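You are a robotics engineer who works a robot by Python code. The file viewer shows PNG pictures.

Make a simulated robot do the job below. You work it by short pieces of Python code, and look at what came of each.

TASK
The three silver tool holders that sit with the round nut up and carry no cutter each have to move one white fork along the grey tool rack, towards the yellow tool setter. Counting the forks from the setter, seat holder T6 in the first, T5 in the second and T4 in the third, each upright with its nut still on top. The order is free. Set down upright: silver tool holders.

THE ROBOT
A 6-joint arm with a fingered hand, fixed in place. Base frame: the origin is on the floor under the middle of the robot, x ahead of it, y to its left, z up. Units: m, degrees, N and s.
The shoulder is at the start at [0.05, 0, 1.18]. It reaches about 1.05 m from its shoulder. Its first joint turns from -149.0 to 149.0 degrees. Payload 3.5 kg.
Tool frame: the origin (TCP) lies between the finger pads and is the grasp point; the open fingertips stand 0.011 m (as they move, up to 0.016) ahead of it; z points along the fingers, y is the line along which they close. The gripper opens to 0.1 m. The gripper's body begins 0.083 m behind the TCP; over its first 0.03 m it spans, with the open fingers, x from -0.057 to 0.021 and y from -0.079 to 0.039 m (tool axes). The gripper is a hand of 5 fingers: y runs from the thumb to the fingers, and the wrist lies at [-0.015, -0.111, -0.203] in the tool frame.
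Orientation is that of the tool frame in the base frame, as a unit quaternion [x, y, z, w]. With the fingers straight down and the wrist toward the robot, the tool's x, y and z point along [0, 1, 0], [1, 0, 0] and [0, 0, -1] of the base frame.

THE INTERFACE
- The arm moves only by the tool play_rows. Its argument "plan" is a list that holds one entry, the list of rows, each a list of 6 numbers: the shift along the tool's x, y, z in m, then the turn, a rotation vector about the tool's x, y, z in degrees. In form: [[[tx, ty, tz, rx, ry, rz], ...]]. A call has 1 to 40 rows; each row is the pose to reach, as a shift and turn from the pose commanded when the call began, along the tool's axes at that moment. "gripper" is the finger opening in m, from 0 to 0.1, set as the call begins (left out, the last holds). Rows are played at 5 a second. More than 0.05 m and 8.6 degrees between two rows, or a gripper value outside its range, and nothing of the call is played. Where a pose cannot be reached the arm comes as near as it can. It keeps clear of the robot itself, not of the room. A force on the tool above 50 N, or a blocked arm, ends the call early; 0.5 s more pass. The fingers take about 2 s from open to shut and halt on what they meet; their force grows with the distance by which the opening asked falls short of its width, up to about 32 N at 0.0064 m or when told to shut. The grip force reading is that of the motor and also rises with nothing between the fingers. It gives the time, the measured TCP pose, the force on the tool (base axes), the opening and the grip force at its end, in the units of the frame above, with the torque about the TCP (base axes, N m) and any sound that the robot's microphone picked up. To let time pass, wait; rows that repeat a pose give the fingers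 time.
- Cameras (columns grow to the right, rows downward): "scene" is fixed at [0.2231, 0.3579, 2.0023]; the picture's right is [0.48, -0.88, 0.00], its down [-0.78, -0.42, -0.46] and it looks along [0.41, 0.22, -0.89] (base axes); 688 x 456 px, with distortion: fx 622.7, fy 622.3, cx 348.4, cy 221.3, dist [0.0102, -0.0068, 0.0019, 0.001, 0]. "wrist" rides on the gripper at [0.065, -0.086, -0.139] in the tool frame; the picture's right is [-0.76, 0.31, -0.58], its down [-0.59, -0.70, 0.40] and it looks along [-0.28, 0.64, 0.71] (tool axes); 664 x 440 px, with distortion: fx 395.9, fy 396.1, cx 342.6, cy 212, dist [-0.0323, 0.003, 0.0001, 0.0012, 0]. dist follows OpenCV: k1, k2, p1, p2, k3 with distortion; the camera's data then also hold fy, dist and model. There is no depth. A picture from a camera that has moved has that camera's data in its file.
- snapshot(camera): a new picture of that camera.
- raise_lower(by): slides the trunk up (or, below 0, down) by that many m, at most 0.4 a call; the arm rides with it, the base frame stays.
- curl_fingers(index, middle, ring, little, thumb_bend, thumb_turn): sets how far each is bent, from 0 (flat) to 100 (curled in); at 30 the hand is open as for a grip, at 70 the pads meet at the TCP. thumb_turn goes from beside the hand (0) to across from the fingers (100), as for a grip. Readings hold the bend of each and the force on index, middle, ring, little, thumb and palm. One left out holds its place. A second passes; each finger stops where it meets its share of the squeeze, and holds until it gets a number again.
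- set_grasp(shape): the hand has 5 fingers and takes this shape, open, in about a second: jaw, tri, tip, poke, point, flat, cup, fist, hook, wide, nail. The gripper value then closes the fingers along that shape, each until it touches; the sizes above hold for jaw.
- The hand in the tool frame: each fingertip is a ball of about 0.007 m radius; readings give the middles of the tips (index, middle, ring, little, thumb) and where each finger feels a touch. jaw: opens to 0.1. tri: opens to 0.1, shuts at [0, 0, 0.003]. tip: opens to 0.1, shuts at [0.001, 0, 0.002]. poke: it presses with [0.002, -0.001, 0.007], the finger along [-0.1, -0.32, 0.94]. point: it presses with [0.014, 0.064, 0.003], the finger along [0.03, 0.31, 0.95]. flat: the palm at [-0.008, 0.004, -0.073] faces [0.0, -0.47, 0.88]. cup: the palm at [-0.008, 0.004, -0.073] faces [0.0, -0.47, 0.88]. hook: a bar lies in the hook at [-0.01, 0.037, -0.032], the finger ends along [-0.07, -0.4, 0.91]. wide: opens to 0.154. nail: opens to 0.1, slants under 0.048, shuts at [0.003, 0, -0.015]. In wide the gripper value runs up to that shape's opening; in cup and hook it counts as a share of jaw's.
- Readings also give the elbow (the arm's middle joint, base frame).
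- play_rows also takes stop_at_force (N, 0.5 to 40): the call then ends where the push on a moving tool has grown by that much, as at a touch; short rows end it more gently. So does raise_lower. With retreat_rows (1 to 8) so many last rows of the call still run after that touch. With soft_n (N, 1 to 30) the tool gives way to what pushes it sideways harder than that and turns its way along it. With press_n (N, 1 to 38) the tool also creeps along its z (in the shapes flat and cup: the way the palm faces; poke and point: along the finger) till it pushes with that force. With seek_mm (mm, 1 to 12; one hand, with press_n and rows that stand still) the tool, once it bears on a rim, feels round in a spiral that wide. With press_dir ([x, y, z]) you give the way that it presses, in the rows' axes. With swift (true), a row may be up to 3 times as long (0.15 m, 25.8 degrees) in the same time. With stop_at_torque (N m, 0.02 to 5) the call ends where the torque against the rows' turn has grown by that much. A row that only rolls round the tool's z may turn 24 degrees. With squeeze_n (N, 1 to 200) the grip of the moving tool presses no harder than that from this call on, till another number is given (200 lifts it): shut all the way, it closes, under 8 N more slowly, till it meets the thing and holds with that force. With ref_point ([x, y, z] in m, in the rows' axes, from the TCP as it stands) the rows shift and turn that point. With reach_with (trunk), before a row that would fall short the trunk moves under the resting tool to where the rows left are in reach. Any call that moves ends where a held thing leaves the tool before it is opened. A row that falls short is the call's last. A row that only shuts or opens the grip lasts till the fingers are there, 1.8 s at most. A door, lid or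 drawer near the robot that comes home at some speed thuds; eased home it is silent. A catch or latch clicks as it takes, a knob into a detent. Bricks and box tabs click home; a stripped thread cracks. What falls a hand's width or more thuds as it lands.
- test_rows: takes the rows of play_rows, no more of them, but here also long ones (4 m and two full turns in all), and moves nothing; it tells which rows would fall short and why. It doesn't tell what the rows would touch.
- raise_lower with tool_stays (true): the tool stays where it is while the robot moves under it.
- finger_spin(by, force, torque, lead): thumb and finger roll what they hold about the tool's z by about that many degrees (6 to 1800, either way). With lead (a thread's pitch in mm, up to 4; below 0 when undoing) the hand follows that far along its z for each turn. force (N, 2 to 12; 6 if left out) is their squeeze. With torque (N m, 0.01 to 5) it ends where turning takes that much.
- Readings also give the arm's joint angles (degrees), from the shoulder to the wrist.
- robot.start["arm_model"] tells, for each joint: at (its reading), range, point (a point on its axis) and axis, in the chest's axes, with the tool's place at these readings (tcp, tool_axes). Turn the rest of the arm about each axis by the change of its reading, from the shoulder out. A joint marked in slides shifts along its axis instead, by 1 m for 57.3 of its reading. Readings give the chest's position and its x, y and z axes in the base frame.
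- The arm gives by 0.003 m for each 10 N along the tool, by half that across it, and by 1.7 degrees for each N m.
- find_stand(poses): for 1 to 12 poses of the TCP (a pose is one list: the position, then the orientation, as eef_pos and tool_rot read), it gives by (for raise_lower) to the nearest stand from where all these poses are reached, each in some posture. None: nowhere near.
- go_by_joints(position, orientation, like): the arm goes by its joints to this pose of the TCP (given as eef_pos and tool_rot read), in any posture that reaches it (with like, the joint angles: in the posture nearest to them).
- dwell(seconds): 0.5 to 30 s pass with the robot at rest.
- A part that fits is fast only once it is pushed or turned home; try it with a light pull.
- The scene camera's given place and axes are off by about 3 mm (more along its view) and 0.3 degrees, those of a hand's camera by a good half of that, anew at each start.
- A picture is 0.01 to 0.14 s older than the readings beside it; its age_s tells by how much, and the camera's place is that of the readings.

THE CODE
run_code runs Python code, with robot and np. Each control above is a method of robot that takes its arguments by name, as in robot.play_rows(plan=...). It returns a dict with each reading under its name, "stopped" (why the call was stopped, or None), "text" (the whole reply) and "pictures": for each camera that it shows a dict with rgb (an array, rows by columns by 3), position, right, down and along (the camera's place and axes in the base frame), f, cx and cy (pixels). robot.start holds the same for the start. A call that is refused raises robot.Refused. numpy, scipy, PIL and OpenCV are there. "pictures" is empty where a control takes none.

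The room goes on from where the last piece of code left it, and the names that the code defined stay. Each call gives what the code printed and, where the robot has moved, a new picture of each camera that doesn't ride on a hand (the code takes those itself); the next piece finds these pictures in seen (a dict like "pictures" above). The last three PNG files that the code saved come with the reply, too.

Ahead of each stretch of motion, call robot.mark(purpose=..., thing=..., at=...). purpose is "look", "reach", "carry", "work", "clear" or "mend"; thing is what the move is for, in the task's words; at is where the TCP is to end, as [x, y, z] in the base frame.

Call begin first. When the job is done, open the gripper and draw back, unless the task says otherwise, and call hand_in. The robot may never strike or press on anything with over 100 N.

Request:
begin()

```text
The code runs in /workdir/runs/start0.
clock: 0.0
eef_pos: [0.1294, 0.732, 1.2637]
tool_rot: [0.707, 0.708, -0.001, 0.0]
wrist_force: [0.2, 1.0, 0.3]
wrist_torque: [-0.02, 0.02, 0.0]
opening: 0.0997
grip_force: 0.1
shape: jaw
bend: [30.0, 30.0, 30.0, 30.0, 30.0, 98.0]
finger forces: [0.1, 0.1, 0.0, 0.0, 0.1, 0.0]
fingertips: [[0.0061, 0.0548, -0.0005], [-0.0114, 0.0571, 0.004], [-0.0285, 0.0576, 0.0004], [-0.0437, 0.0522, -0.0205], [-0.0003, -0.0578, 0.0038]]
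joint angles: [-92.4, 112.1, 0.0, 16.7, -39.4, -108.8, 78.1]
elbow: [0.023, 0.6229, 1.4356]
trunk travel left (down, up): [-0.675, 0.035]
chest position: [-0.0021, 0.0025, 1.1795]
chest axes: [[1.0, 0.0004, 0.0006], [-0.0004, 1.0, -0.0024], [-0.0006, 0.0024, 1.0]]
at 0 s; pictures: scene
```

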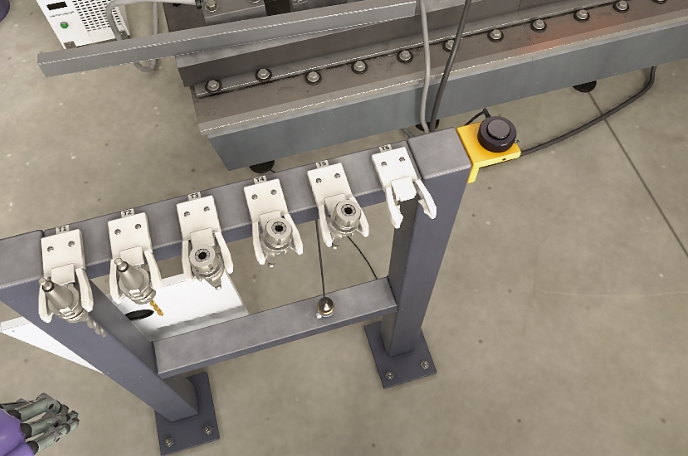

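```python
import numpy as np, cv2, json
from PIL import Image
s=robot.start
print(s.keys())
for k,v in s.items():
    if k not in('pictures','text'): print(k,v)
p=s['pictures']['scene']
print({k:v for k,v in p.items() if k!='rgb'})
im=Image.fromarray(p['rgb'])
im.crop((20,120,280,360)).resize((1300,1200),Image.LANCZOS).save('a.png')
im.crop((220,100,540,340)).resize((1440,1080),Image.LANCZOS).save('b.png')
w=robot.snapshot(camera='wrist')
print(w['text'])
pw=w['pictures']['wrist']
print({k:v for k,v in pw.items() if k!='rgb'})
Image.fromarray(pw['rgb']).resize((1328,880),Image.LANCZOS).save('c.png')
```

```text
dict_keys(['stopped', 'text', 'clock', 'eef_pos', 'tool_rot', 'wrist_force', 'wrist_torque', 'opening', 'grip_force', 'shape', 'bend', 'finger forces', 'fingertips', 'joint angles', 'elbow', 'trunk travel left (down, up)', 'chest position', 'chest axes', 'pictures', 'arm_model'])
stopped None
clock 0.0
eef_pos [0.1294, 0.732, 1.2637]
tool_rot [0.707, 0.708, -0.001, 0.0]
wrist_force [0.2, 1.0, 0.3]
wrist_torque [-0.02, 0.02, 0.0]
opening 0.0997
grip_force 0.1
shape jaw
bend [30.0, 30.0, 30.0, 30.0, 30.0, 98.0]
finger forces [0.1, 0.1, 0.0, 0.0, 0.1, 0.0]
fingertips [[0.0061, 0.0548, -0.0005], [-0.0114, 0.0571, 0.004], [-0.0285, 0.0576, 0.0004], [-0.0437, 0.0522, -0.0205], [-0.0003, -0.0578, 0.0038]]
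joint angles [-92.4, 112.1, 0.0, 16.7, -39.4, -108.8, 78.1]
elbow [0.023, 0.6229, 1.4356]
trunk travel left (down, up) [-0.675, 0.035]
chest position [-0.0021, 0.0025, 1.1795]
chest axes [[1.0, 0.0004, 0.0006], [-0.0004, 1.0, -0.0024], [-0.0006, 0.0024, 1.0]]
arm_model {'at': [-92.41, 112.06, 0.0, 16.69, -39.44, -108.79, 78.15], 'range': [[-147.0, 147.0], [38.0, 138.0], [0.0, 0.0], [0.0, 19.0], [-164.0, 164.0], [-115.0, 115.0], [-172.0, 172.0]], 'point': [[0.0506, -0.0025, -0.1297], [0.0507, -0.0028, 0.0003], [0.0368, 0.3302, 0.1363], [0.0247, 0.6182, 0.2539], [0.0247, 0.6182, 0.2539], [0.0208, 0.7107, 0.2917], [0.0599, 0.7109, 0.2398]], 'axis': [[-0.0006, 0.0024, -1.0], [0.9991, 0.0421, -0.0005], [0.0, 0.0, 0.0], [-0.0388, 0.9251, 0.3778], [-0.0388, 0.9251, 0.3778], [0.782, -0.2073, 0.5878], [0.6014, 0.0033, -0.7989]], 'slides': [False, False, False, True, False, False, False], 'tcp': [0.1319, 0.7265, 0.0888], 'tool_axes': [[-0.0004, 1.0, 0.0038], [1.0, 0.0004, -0.0005], [-0.0005, 0.0038, -1.0]]}
{'position': array([0.2231, 0.3579, 2.0023]), 'right': array([ 0.4775, -0.8786,  0.    ]), 'down': array([-0.778 , -0.4229, -0.4646]), 'along': array([ 0.4082,  0.2218, -0.8855]), 'f': 622.7, 'cx': 348.4, 'cy': 221.3, 'fy': 622.3, 'dist': array([ 0.0102, -0.0068,  0.0019,  0.001 ,  0.    ]), 'model': 'radial', 'age_s': 0.022}
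taken
{'position': array([0.0467, 0.798 , 1.4033]), 'right': array([ 0.3074, -0.7568,  0.5767]), 'down': array([-0.7014, -0.5898, -0.4001]), 'along': array([ 0.643 , -0.2815, -0.7123]), 'f': 395.9, 'cx': 342.6, 'cy': 212.0, 'fy': 396.1, 'dist': array([-0.0323,  0.003 ,  0.0001,  0.0012,  0.    ]), 'model': 'radial', 'age_s': 0.027}
at 0 s; pictures: a.png, b.png, c.png
```

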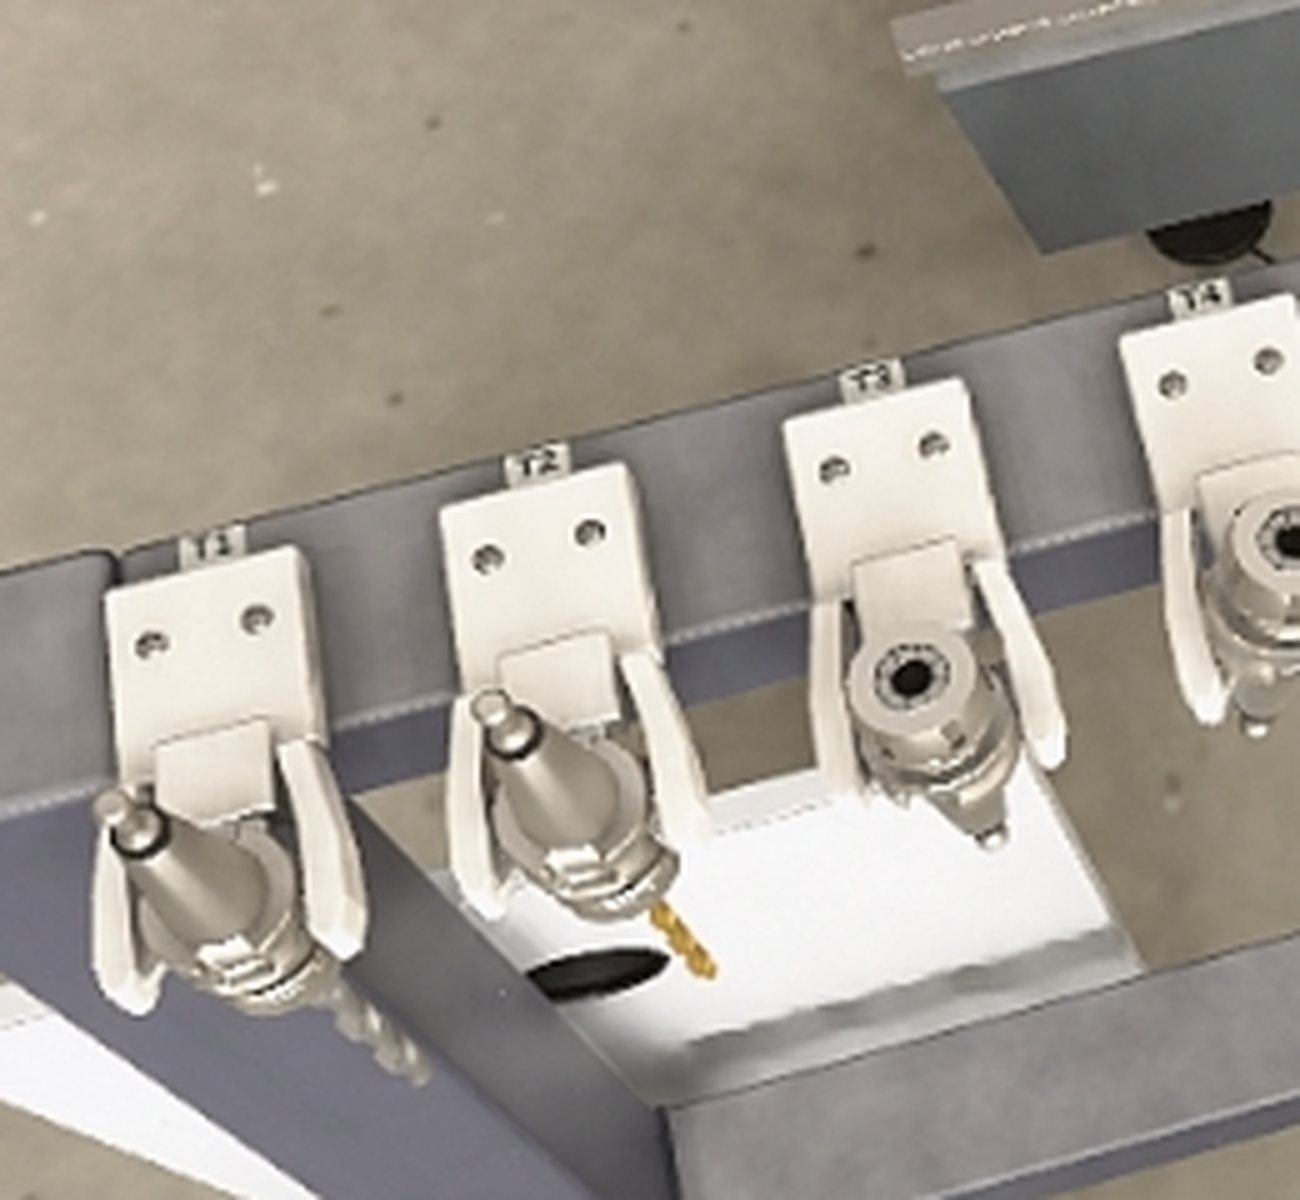

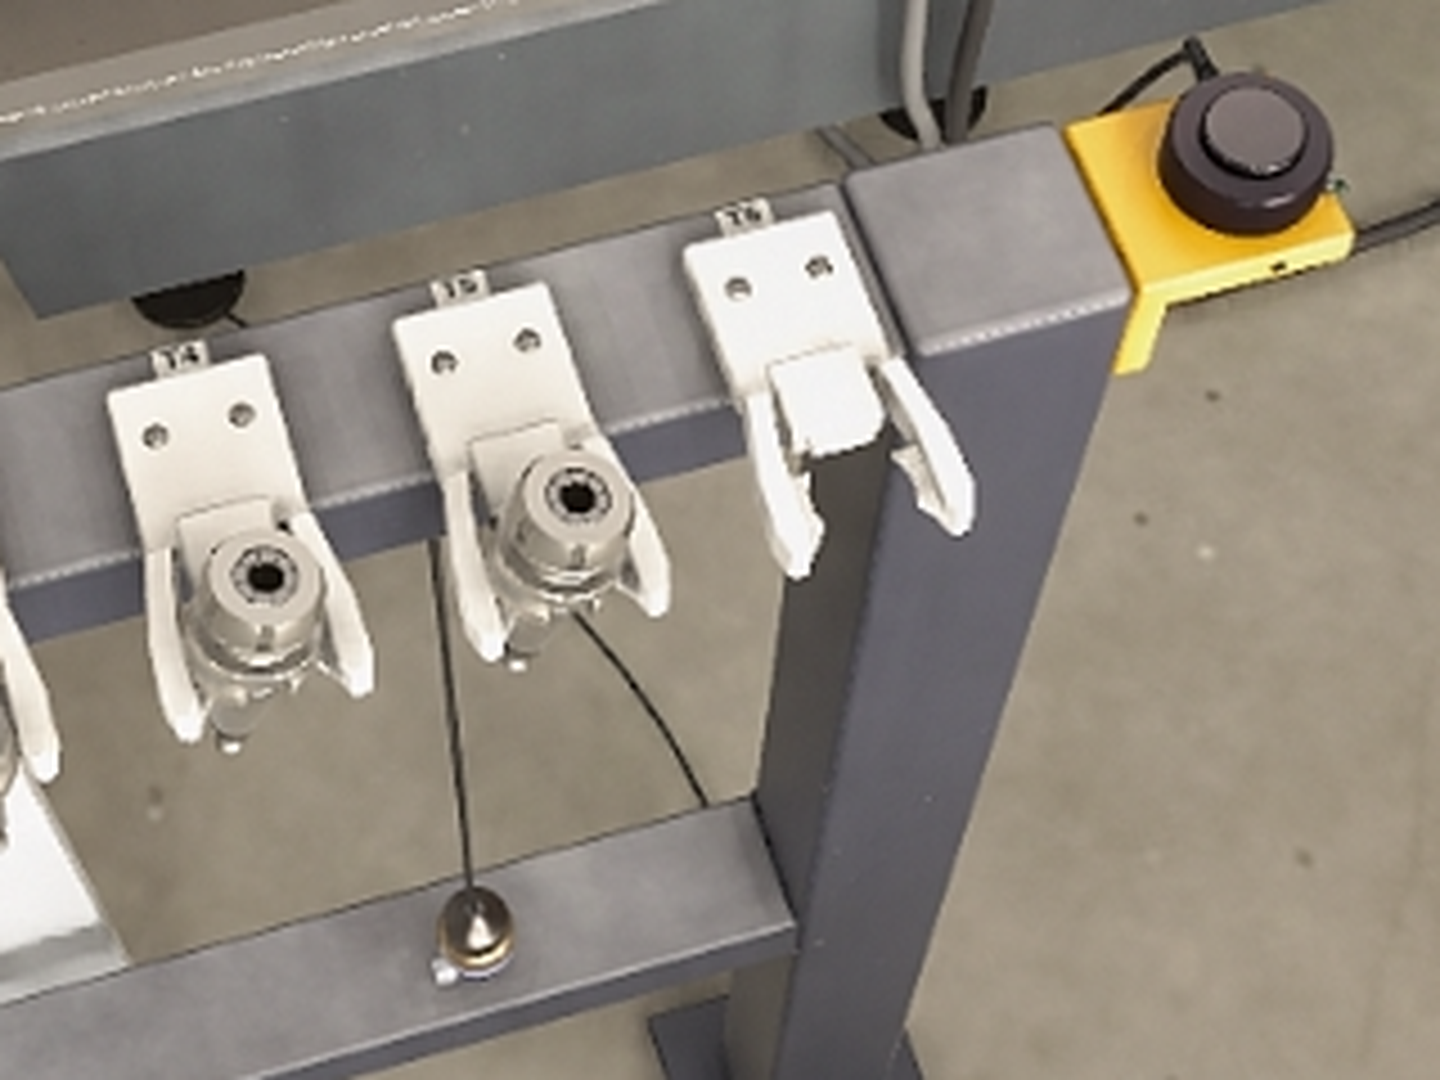

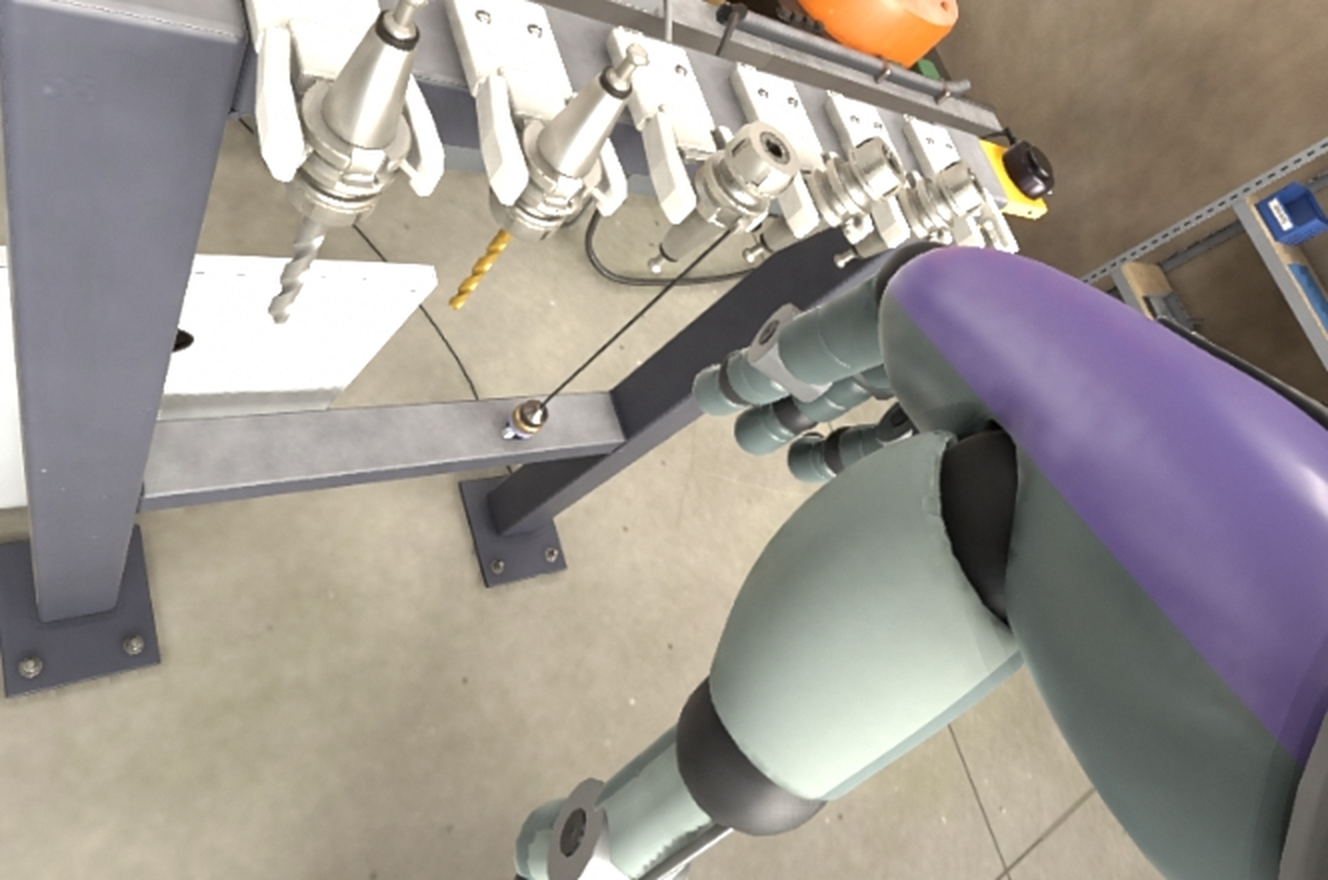

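```python
from PIL import ImageDraw
from scipy.spatial.transform import Rotation as Rot
S0=robot.start['pictures']['scene']; W0=pw
def K(c): return np.array([[c['f'],0,c['cx']],[0,c.get('fy',c['f']),c['cy']],[0,0,1.]])
def Rm(c):
    M=np.array([c['right'],c['down'],c['along']],float)
    U,_,Vt=np.linalg.svd(M); return U@Vt
def ray(c,uv):
    n=cv2.undistortPoints(np.array([[uv]],float),K(c),np.array(c['dist'],float))[0,0]
    d=Rm(c).T@np.array([n[0],n[1],1.]); return np.array(c['position'],float),d/np.linalg.norm(d)
def proj(c,P):
    P=np.atleast_2d(np.array(P,float))
    Q=(P-np.array(c['position']))@Rm(c).T
    uv,_=cv2.projectPoints(Q,np.zeros(3),np.zeros(3),K(c),np.array(c['dist'],float))
    return uv[:,0,:]
def tri(obs):
    A=np.zeros((3,3));b=np.zeros(3)
    for c,uv in obs:
        o,d=ray(c,uv);M=np.eye(3)-np.outer(d,d);A+=M;b+=M@o
    P=np.linalg.solve(A,b)
    res=[np.linalg.norm(np.cross(P-ray(c,uv)[0],ray(c,uv)[1])) for c,uv in obs]
    return P,np.round(res,4)
def onz(c,uv,z):
    o,d=ray(c,uv);return o+d*(z-o[2])/d[2]
def zoom(c,box,sc,name,step=10,pts=None,gamma=1.0,grid=True):
    x0,y0,x1,y1=box
    a=c['rgb'] if isinstance(c,dict) else c
    a=(255*(a/255.)**gamma).astype(np.uint8)
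    im=Image.fromarray(a).crop(box).resize(((x1-x0)*sc,(y1-y0)*sc),Image.BICUBIC)
    d=ImageDraw.Draw(im)
    if grid:
      for x in range((x0//step+1)*step,x1,step):
        X=(x-x0+.5)*sc; d.line([(X,0),(X,8)],fill=(255,0,0)); d.text((X+2,8),str(x),fill=(255,0,0))
        for y in range((y0//step+1)*step,y1,step):
            Y=(y-y0+.5)*sc; d.ellipse([X-1,Y-1,X+1,Y+1],fill=(0,120,255))
      for y in range((y0//step+1)*step,y1,step):
        Y=(y-y0+.5)*sc; d.line([(0,Y),(8,Y)],fill=(255,0,0)); d.text((10,Y-5),str(y),fill=(255,0,0))
    if pts is not None:
        for u,v in pts:
            X=(u-x0+.5)*sc;Y=(v-y0+.5)*sc; d.ellipse([X-1.5,Y-1.5,X+1.5,Y+1.5],fill=(255,0,0))
    im.save(name)
zoom(W0,(110,0,330,170),6,'a.png',gamma=1.6)
zoom(W0,(310,0,540,150),6,'b.png',gamma=1.6)
zoom(S0,(300,135,450,260),9,'c.png',gamma=2.0)
```

```text
at 0 s; pictures: a.png, b.png, c.png
```

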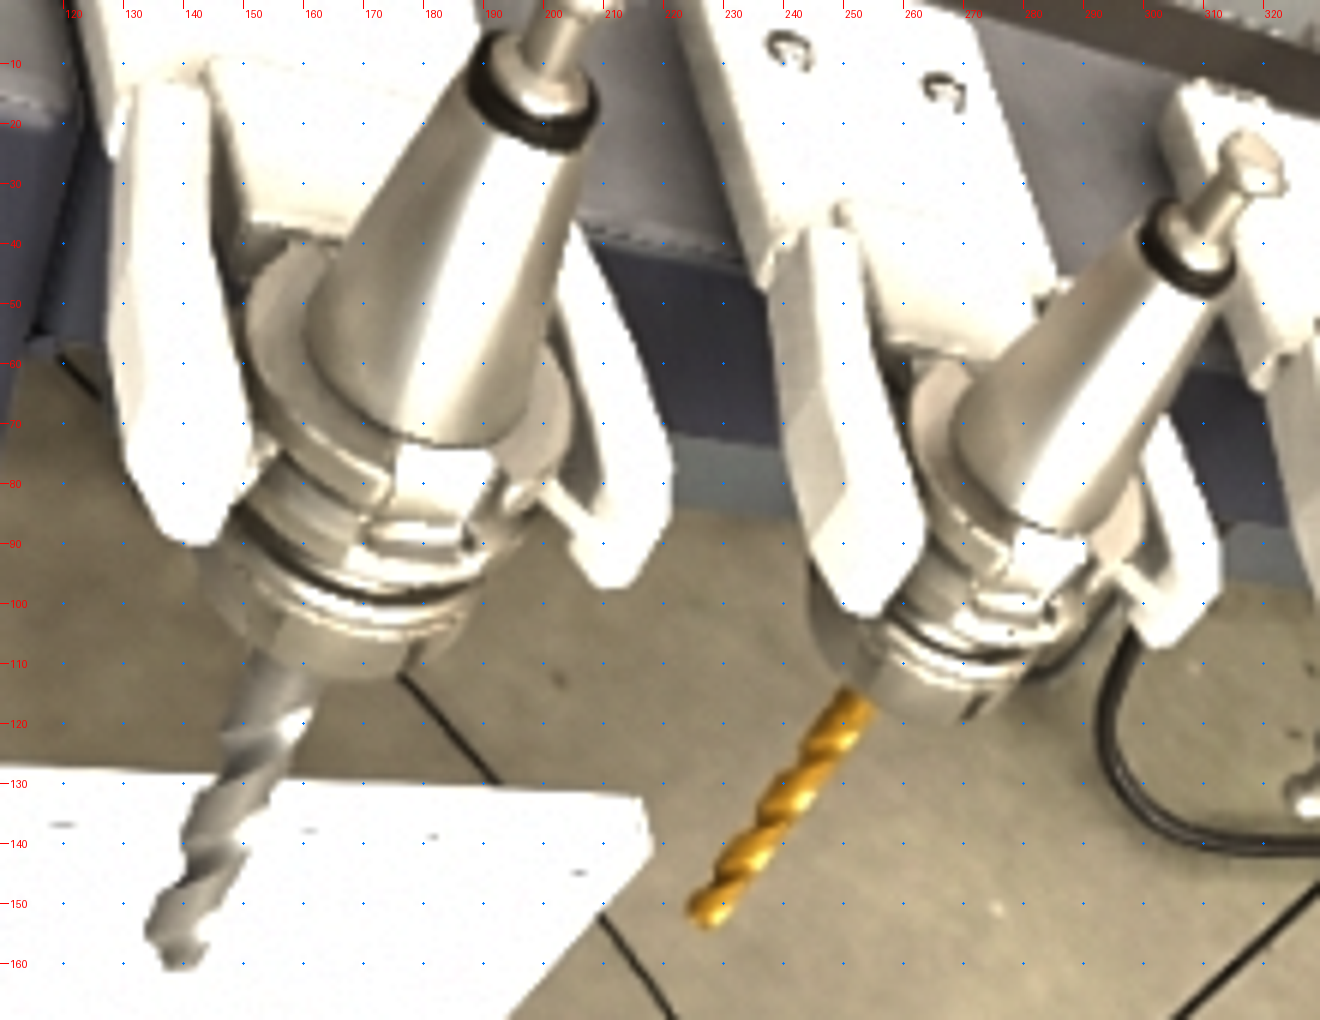

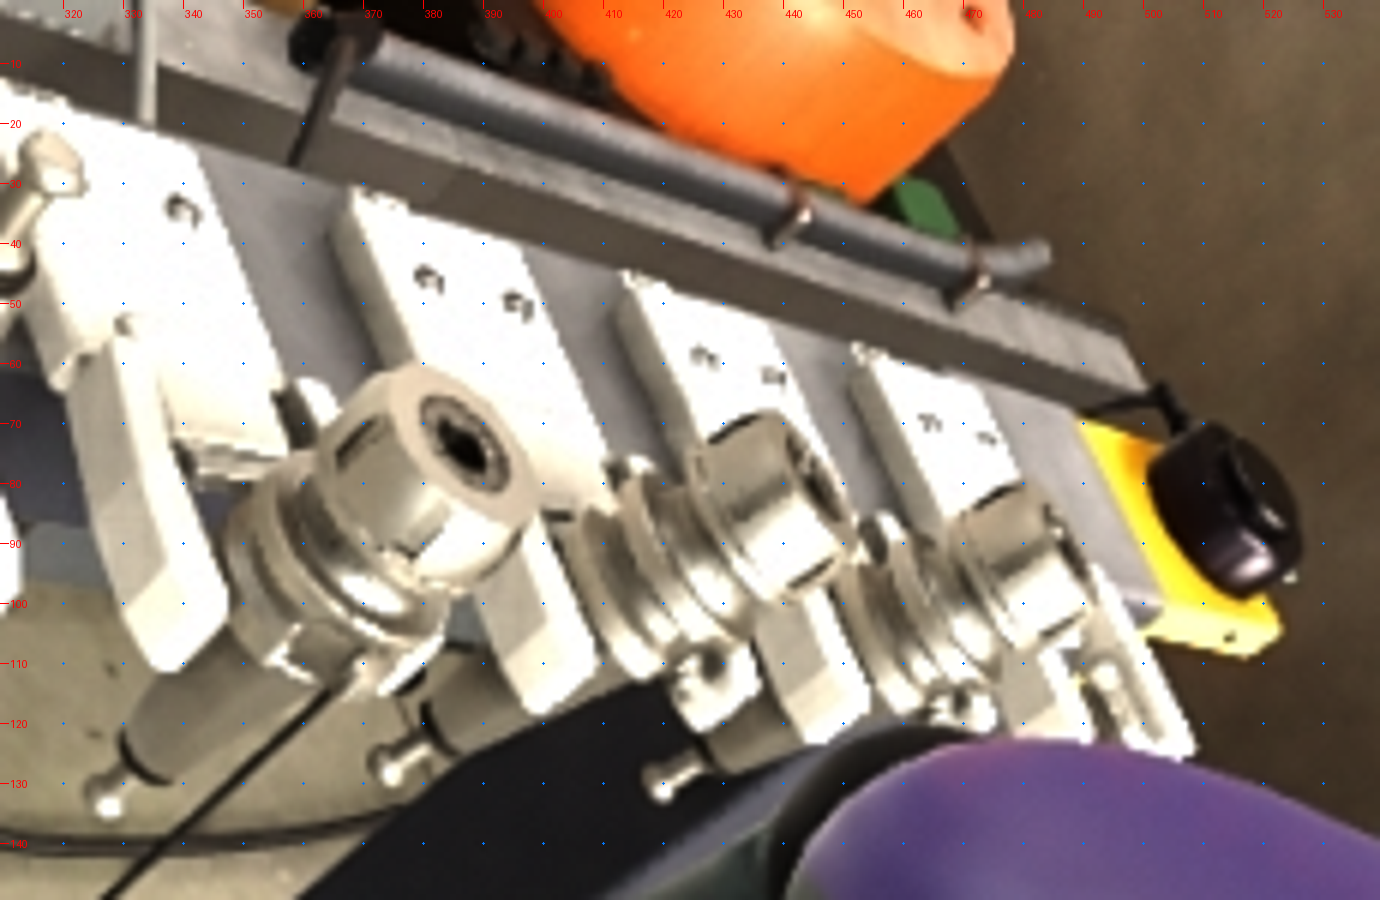

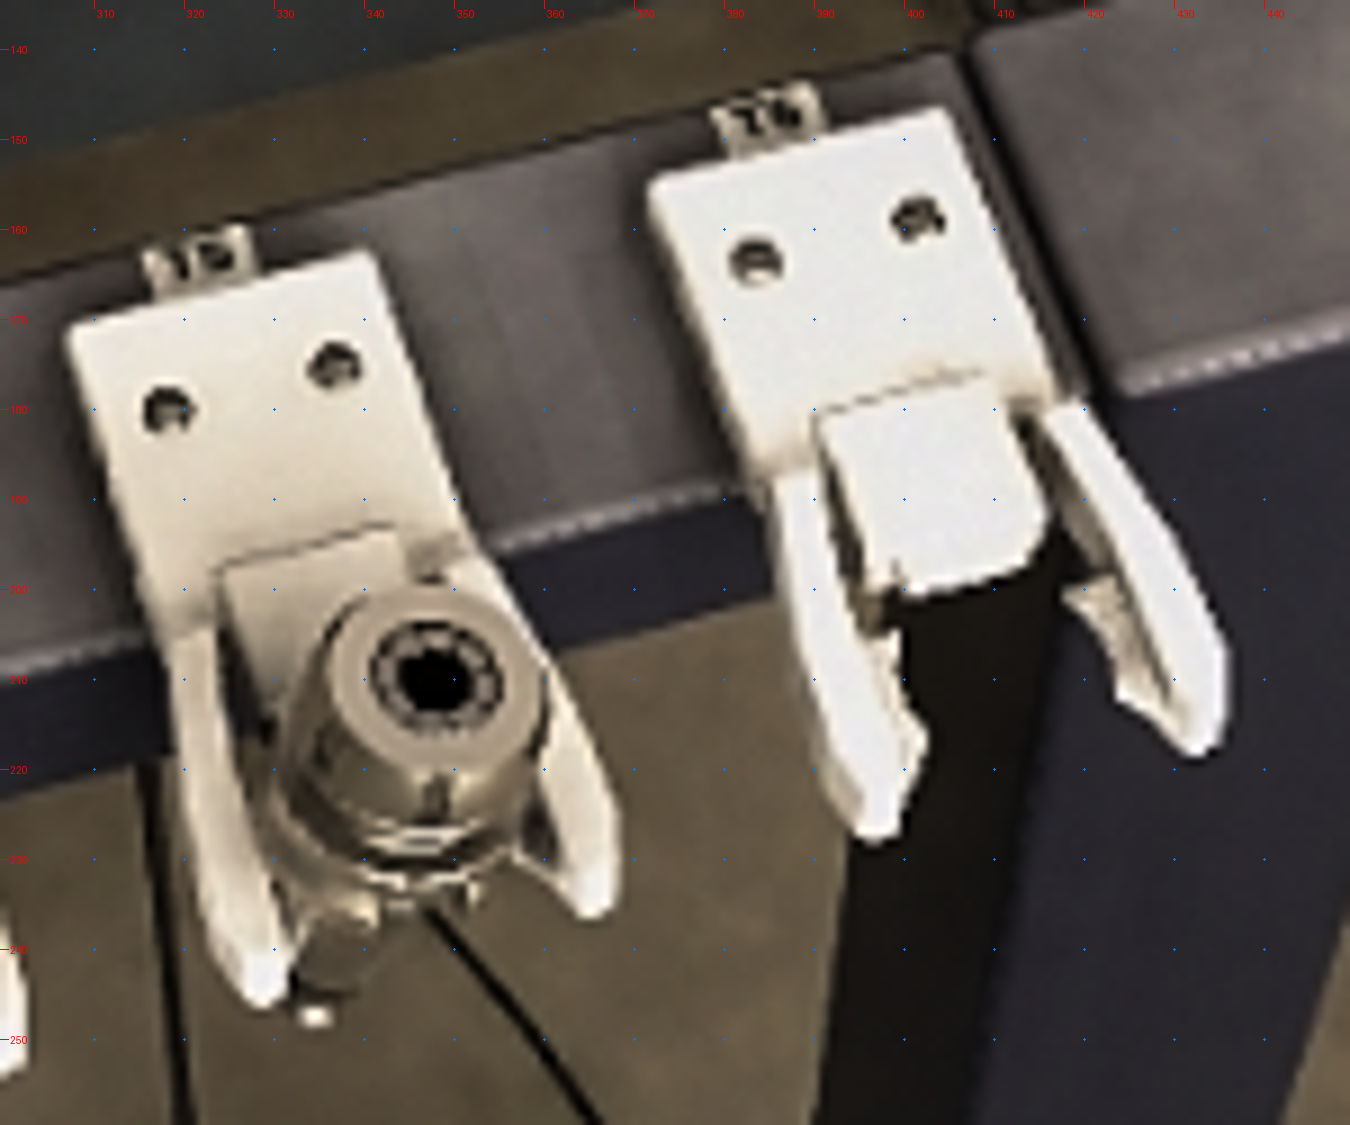

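```python
zoom(S0,(170,165,320,300),9,'a.png',gamma=2.0)
zoom(S0,(30,200,180,345),9,'b.png',gamma=2.0)
def blob(c,uv,r=4):
    g=c['rgb'].astype(float).mean(2);u,v=int(round(uv[0])),int(round(uv[1]))
    P=g[v-r:v+r+1,u-r:u+r+1];w=np.clip(np.percentile(P,80)-P-10,0,None)
    yy,xx=np.mgrid[v-r:v+r+1,u-r:u+r+1]
    return np.array([(w*xx).sum()/w.sum(),(w*yy).sum()/w.sum()])
hs={'1a':(49.7,248.6),'1b':(71,243.4),'2a':(117,231.3),'2b':(137.5,226),'3a':(186.3,213.5),'3b':(206,208.4),'4a':(254,196.3),'4b':(273.3,191.6),'5a':(318.2,180.3),'5b':(336.7,175.3),'6a':(383.6,163.7),'6b':(401.5,159)}
hw={'2a':(241,8),'2b':(266.8,15),'3b':(340,34.5),'4a':(381,46),'4b':(395.8,50.3),'5a':(426.8,59),'5b':(438.5,62.3),'6a':(464.7,70),'6b':(474,72.5)}
for k in hw:
    print(k,blob(S0,hs[k]).round(1),*tri([(S0,hs[k]),(W0,hw[k])]))
print('nut3',*tri([(S0,(201.6,255.0)),(W0,(386.8,73.5))]))
print('nut4',*tri([(S0,(278.7,227.8)),(W0,(445.5,79))]))
print('nut5',*tri([(S0,(348,210)),(W0,(487,88.5))]))
print('tip6L',*tri([(S0,(396.5,226)),(W0,(490,122))]))
print('tip6R',*tri([(S0,(432.5,217)),(W0,(507,124))]))
print('stud3',*tri([(S0,(218,287.5)),(W0,(327,132))]))
print('stud4',*tri([(S0,(271,265)),(W0,(375,126.5))]))
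print('stud5',*tri([(S0,(334.5,246.5)),(W0,(420,129.5))]))
```

```text
2a [117.  231.1] [0.43780152 0.8905779  1.12692272] [0.0015 0.0015]
2b [137.4 225.8] [0.46085891 0.86821792 1.12654375] [0.0015 0.0015]
3b [205.9 208.4] [0.53906242 0.79129387 1.12660287] [0.0018 0.0018]
4a [253.9 196.3] [0.59525594 0.73602576 1.12597509] [0.0019 0.0019]
4b [273.  191.6] [0.6178772  0.71320855 1.12586338] [0.002 0.002]
5a [318.  179.9] [0.67182637 0.6597127  1.12572221] [0.0022 0.0022]
5b [336.7 175.1] [0.69466722 0.63733911 1.12585412] [0.0019 0.0019]
6a [383.4 163.2] [0.75282345 0.57992083 1.12493538] [0.0022 0.0022]
6b [401.4 158.7] [0.77549674 0.55773397 1.1250721 ] [0.0022 0.0022]
nut3 [0.45319434 0.72661276 1.17903489] [0.0016 0.0016]
nut4 [0.54406838 0.65109654 1.18099439] [0.002 0.002]
nut5 [0.6199511  0.57568118 1.18133507] [0.0027 0.0027]
tip6L [0.65590674 0.50879118 1.13204571] [0.004 0.004]
tip6R [0.69797197 0.46638178 1.13241786] [0.0048 0.0048]
stud3 [0.45308346 0.72576829 1.0567497 ] [0.0031 0.0031]
stud4 [0.5261049  0.66900411 1.06274103] [0.003 0.003]
stud5 [0.60565138 0.59359474 1.06196216] [0.0028 0.0028]
at 0 s; pictures: a.png, b.png
```

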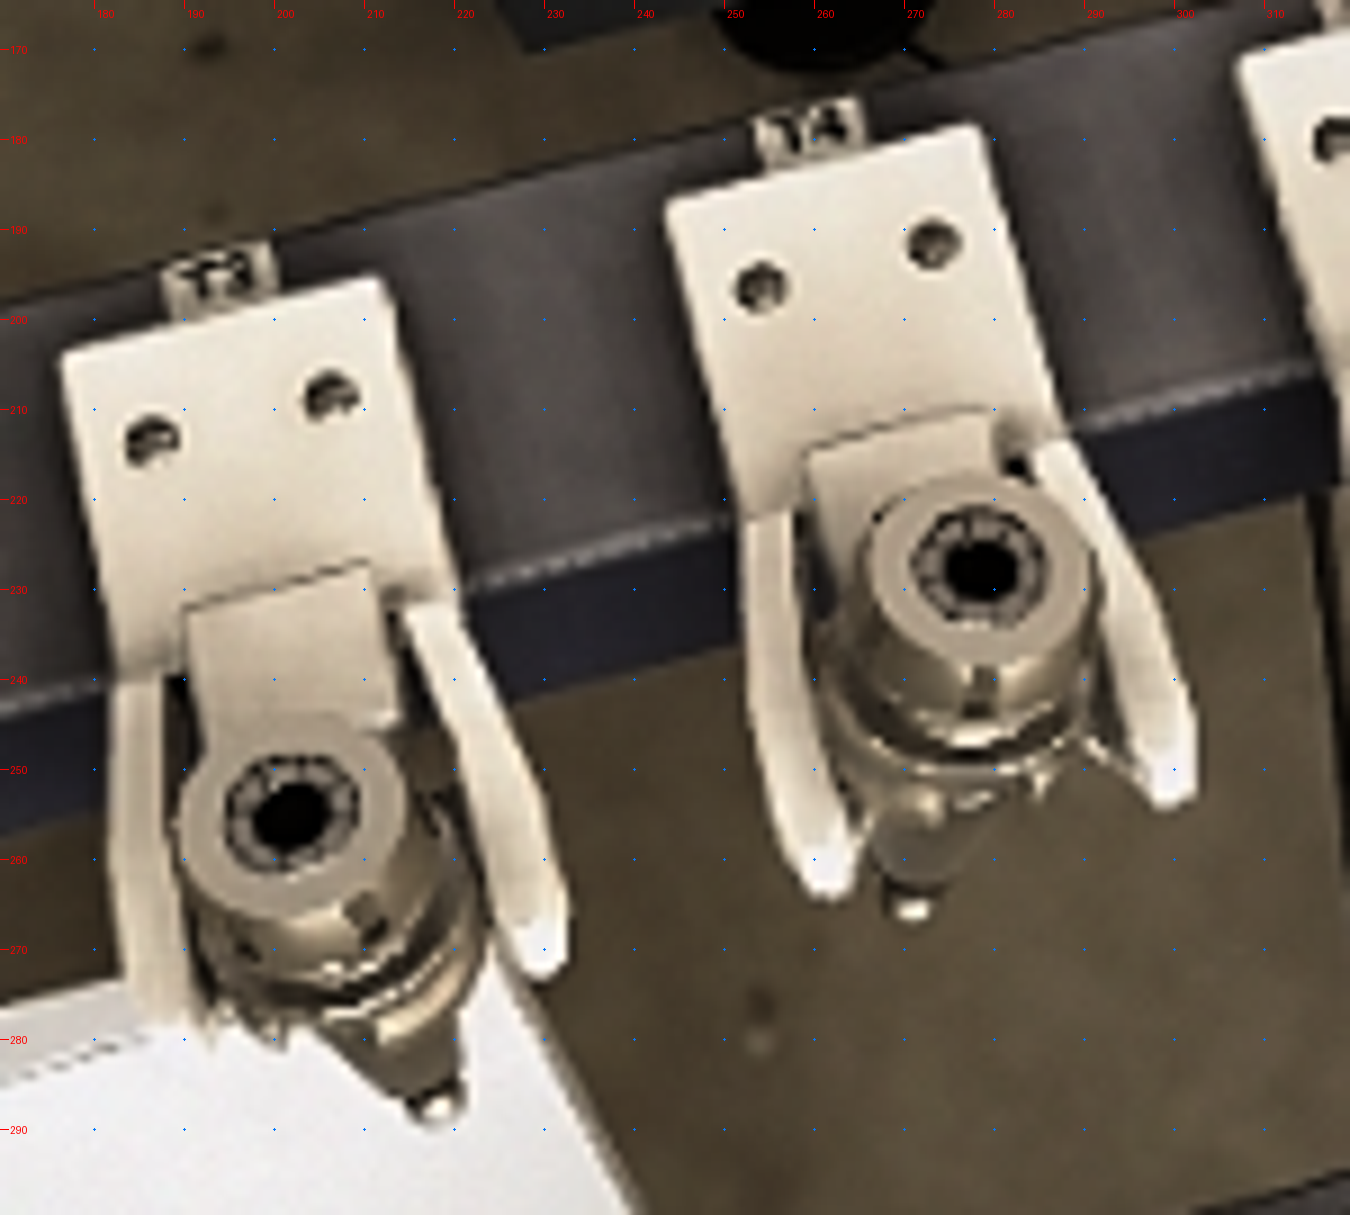

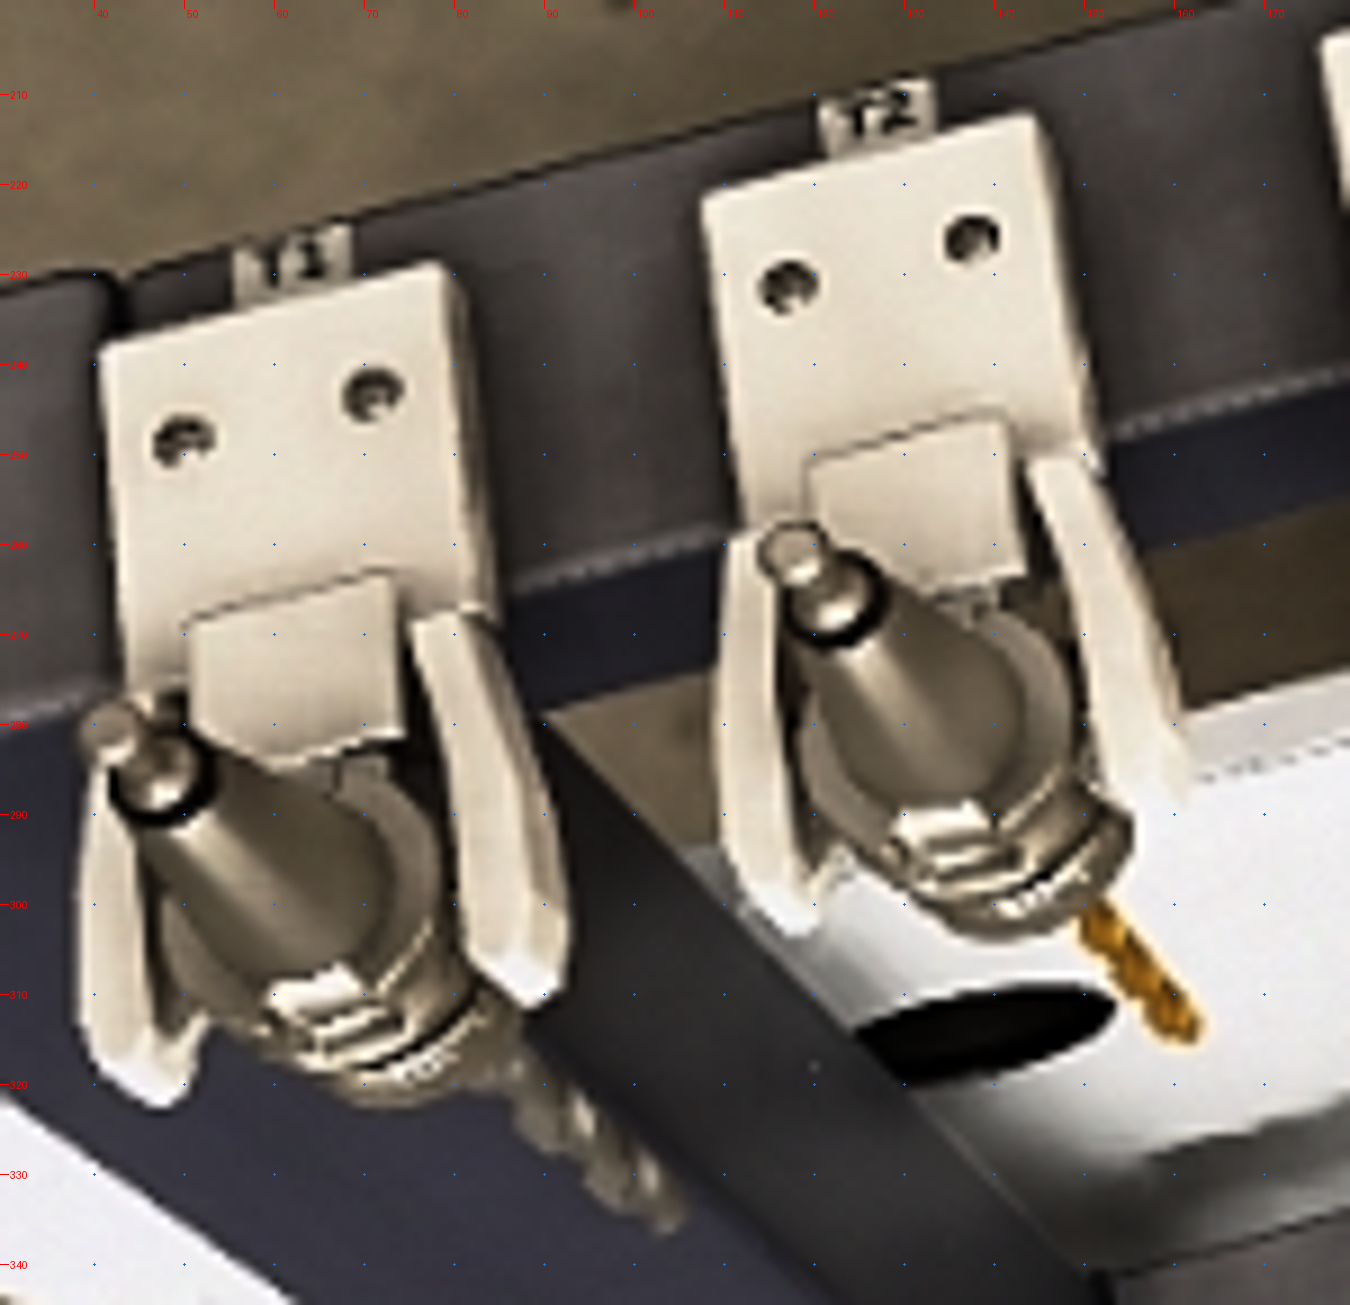

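```python
H={k:tri([(S0,hs[k]),(W0,hw[k])])[0] for k in hw}
A=np.array([H[k] for k in H]); 
uu=np.linalg.svd(A[:,:2]-A[:,:2].mean(0))[2][0]; uu*=np.sign(uu[0])
U=np.array([uu[0],uu[1],0]);N=np.array([-uu[1],uu[0],0]);Z=np.array([0,0,1.])
O=(H['5a']+H['5b'])/2-0.096*N; O[2]=0
RK=np.array([U,N,Z]).T
def rk(P): return (np.array(P)-O)@RK
def bs(p): return O+np.array(p)@RK.T
print(U,N,O)
np.set_printoptions(precision=4,suppress=True)
for k in H: print(k,rk(H[k]))
def T(name,a,b):
    P,r=tri([(S0,a),(W0,b)]);print(name,rk(P),r)
T('T2 stud top',(118,261),(318,26))
T('T2 taper end',(122.5,265.5),(309,40))
T('T1 taper end',(47.5,285),(198.5,14))
T('T1 slot top',(64.5,308),(183.5,74))
T('T2 slot top',(134,289.5),(284,89))
T('T1 Larm root',(44,278),(138,14))
T('T2 Larm root',(113.5,259),(247.5,37.5))
T('T3 Larm root',(185,240),(329,56))
T('T3 Rarm root',(217,231.5),(361,63))
T('T1 Ltip',(47,321.5),(141.5,90))
T('T1 Rtip',(89,310.5),(212,97))
T('T2 Ltip',(118,303),(253.5,101.5))
T('T3 Rtip',(230,272.5),(383,112))
T('T4 Ltip',(261.5,263.5),(399.5,117.5))
T('T5 Ltip',(328.5,245.5),(446,123))
T('T2 block back L',(119,251),(251,33.5))
T('T1 block back L',(50.5,269),(145,10))
T('T3 block back L',(190,232),(331,52))
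T('T2 drill tip',(161,314),(226.5,152))
T('nut3',(201.6,255.0),(386.8,73.5))
T('nut4',(278.7,227.8),(445.5,79))
T('nut5',(348,210),(487,88.5))
T('stud3',(218,287.5),(327,132))
T('stud4',(271,265),(375,126.5))
T('stud5',(334.5,246.5),(420,129.5))
print(rk(s['eef_pos']))
```

```text
[ 0.711746   -0.70243693  0.        ] [0.70243693 0.711746   0.        ] [0.61581285 0.58019829 0.        ]
2a [-0.3447  0.0959  1.1269]
2b [-0.3126  0.0962  1.1265]
3b [-0.2029  0.0963  1.1266]
4a [-0.1241  0.0965  1.126 ]
4b [-0.092   0.0961  1.1259]
5a [-0.016   0.0959  1.1257]
5b [0.016  0.0961 1.1259]
6a [0.0977 0.096  1.1249]
6b [0.1294 0.0962 1.1251]
T2 stud top [-0.3293  0.0013  1.2057] [0.0017 0.0017]
T2 taper end [-0.3283  0.0015  1.1885] [0.0014 0.0014]
T1 taper end [-0.4325  0.0019  1.1881] [0.001 0.001]
T1 slot top [-0.4315 -0.0134  1.1358] [0.0018 0.0018]
T2 slot top [-0.3304 -0.0135  1.1343] [0.0016 0.0016]
T1 Larm root [-0.4575  0.0442  1.1356] [0.0023 0.0023]
T2 Larm root [-0.3541  0.046   1.1342] [0.0021 0.0021]
T3 Larm root [-0.2444  0.0479  1.1314] [0.0022 0.0022]
T3 Rarm root [-0.1935  0.0466  1.1333] [0.0018 0.0018]
T1 Ltip [-0.4631 -0.0204  1.1196] [0.0008 0.0008]
T1 Rtip [-0.4025 -0.0205  1.1192] [0.0013 0.0013]
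T2 Ltip [-0.3599 -0.0209  1.119 ] [0.0016 0.0016]
T3 Rtip [-0.1883 -0.0265  1.1318] [0.0021 0.0021]
T4 Ltip [-0.1393 -0.0201  1.1178] [0.0014 0.0014]
T5 Ltip [-0.0314 -0.0208  1.1181] [0.0013 0.0013]
T2 block back L [-0.345   0.0585  1.13  ] [0.0012 0.0012]
T1 block back L [-0.4487  0.0588  1.1294] [0.0013 0.0013]
T3 block back L [-0.2345  0.0601  1.1283] [0.0011 0.0011]
T2 drill tip [-0.3285  0.0021  0.9815] [0.002 0.002]
nut3 [-0.2186 -0.01    1.179 ] [0.0016 0.0016]
nut4 [-0.1009  0.0001  1.181 ] [0.002 0.002]
nut5 [ 0.0061 -0.0003  1.1813] [0.0027 0.0027]
stud3 [-0.2181 -0.0107  1.0567] [0.0031 0.0031]
stud4 [-0.1262  0.0002  1.0627] [0.003 0.003]
stud5 [-0.0166  0.0024  1.062 ] [0.0028 0.0028]
[-0.4528 -0.2336  1.2637]
at 0 s; pictures: none, as the robot has not moved
```

```python
def Rof(q): return Rot.from_quat(q).as_matrix()
R0=Rof(s['tool_rot']);P0=np.array(s['eef_pos'])
camT=R0.T@(np.array(W0['position'])-P0); camR=Rm(W0)@R0   # rows in tool axes
print(camT,camR)
Rn=np.array([-U,N,-Z]).T
def ori(yaw=0,roll=0,pitch=0):
    # yaw about Z, roll about N (+ = top leans to +U), pitch about U (+ = top leans to -N)
    return Rot.from_rotvec(np.radians(roll)*N).as_matrix()@Rot.from_rotvec(np.radians(pitch)*U).as_matrix()@Rot.from_rotvec(np.radians(yaw)*Z).as_matrix()@Rn
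print('check',RK.T@(-ori(0,12)[:,2]))
def vcam(P,R):
    c=dict(W0);c['position']=P+R@camT;M=camR@R.T;c['right'],c['down'],c['along']=M;return c
def rows_for(poses,Pc,Rc):
    out=[]
    for P,R in poses:
        out.append(list(Rc.T@(P-Pc))+list(np.degrees(Rot.from_matrix(Rc.T@R).as_rotvec())))
    return [[float(x) for x in r] for r in out]
ims=[]
for p,o in [((-0.24,-0.16,1.25),(-18,0)),((-0.13,-0.13,1.24),(-8,0)),((-0.03,-0.09,1.235),(0,4)),((0.015,0,1.225),(0,12))]:
    c=vcam(bs(p),ori(*o));im=Image.fromarray(W0['rgb']);d=ImageDraw.Draw(im)
    for k in range(-2,2):
        for z,r in((1.127,0.023),(1.18,0.017)):
            if k==1 and z>1.15: continue
            q=proj(c,[bs((k*0.11+r*np.cos(a),r*np.sin(a),z)) for a in np.linspace(0,6.3,30)])
            d.line([tuple(x) for x in q],fill=(255,0,0),width=2)
        d.text(tuple(q[0]),str(k+5),fill=(0,0,255))
    ims.append(np.array(im))
    print(robot.test_rows(plan=[rows_for([(bs(p),ori(*o))],P0,R0)])['text'])
Image.fromarray(np.vstack([np.hstack(ims[:2]),np.hstack(ims[2:])])).save('a.png')
for p,o in [((0.11,0,1.27),(0,0)),((0.11,0,1.16),(0,0)),((-0.22,0,1.16),(0,0)),((-0.22,0,1.27),(0,0))]:
    print(robot.test_rows(plan=[rows_for([(bs(p),ori(*o))],P0,R0)])['text'])
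```

```text
[ 0.0659 -0.0828 -0.1396] [[-0.7581  0.3056 -0.5761]
 [-0.5883 -0.7017  0.4019]
 [-0.2814  0.6436  0.7117]]
check [ 0.2079 -0.      0.9781]
every row is in reach
fingertips at the last pose, as now bent (base frame): [[0.38, 0.665, 1.252], [0.39, 0.65, 1.248], [0.398, 0.635, 1.252], [0.401, 0.62, 1.273], [0.283, 0.607, 1.249]]
every row is in reach
fingertips at the last pose, as now bent (base frame): [[0.474, 0.616, 1.242], [0.486, 0.604, 1.238], [0.496, 0.59, 1.242], [0.502, 0.576, 1.263], [0.387, 0.543, 1.239]]
every row is in reach
fingertips at the last pose, as now bent (base frame): [[0.567, 0.58, 1.238], [0.581, 0.569, 1.233], [0.593, 0.557, 1.236], [0.602, 0.543, 1.255], [0.492, 0.495, 1.234]]
every row is in reach
fingertips at the last pose, as now bent (base frame): [[0.663, 0.612, 1.229], [0.675, 0.602, 1.222], [0.688, 0.59, 1.222], [0.698, 0.574, 1.239], [0.587, 0.528, 1.225]]
every row is in reach
fingertips at the last pose, as now bent (base frame): [[0.73, 0.545, 1.273], [0.744, 0.534, 1.269], [0.756, 0.523, 1.273], [0.763, 0.509, 1.294], [0.655, 0.46, 1.27]]
every row is in reach
fingertips at the last pose, as now bent (base frame): [[0.73, 0.545, 1.163], [0.744, 0.535, 1.159], [0.756, 0.523, 1.163], [0.764, 0.509, 1.184], [0.655, 0.461, 1.16]]
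every row is in reach
fingertips at the last pose, as now bent (base frame): [[0.496, 0.777, 1.163], [0.509, 0.767, 1.159], [0.521, 0.755, 1.163], [0.529, 0.741, 1.184], [0.42, 0.693, 1.159]]
every row is in reach
fingertips at the last pose, as now bent (base frame): [[0.495, 0.777, 1.273], [0.509, 0.767, 1.269], [0.521, 0.755, 1.273], [0.529, 0.741, 1.294], [0.42, 0.693, 1.269]]
at 0 s; pictures: scene, a.png
```

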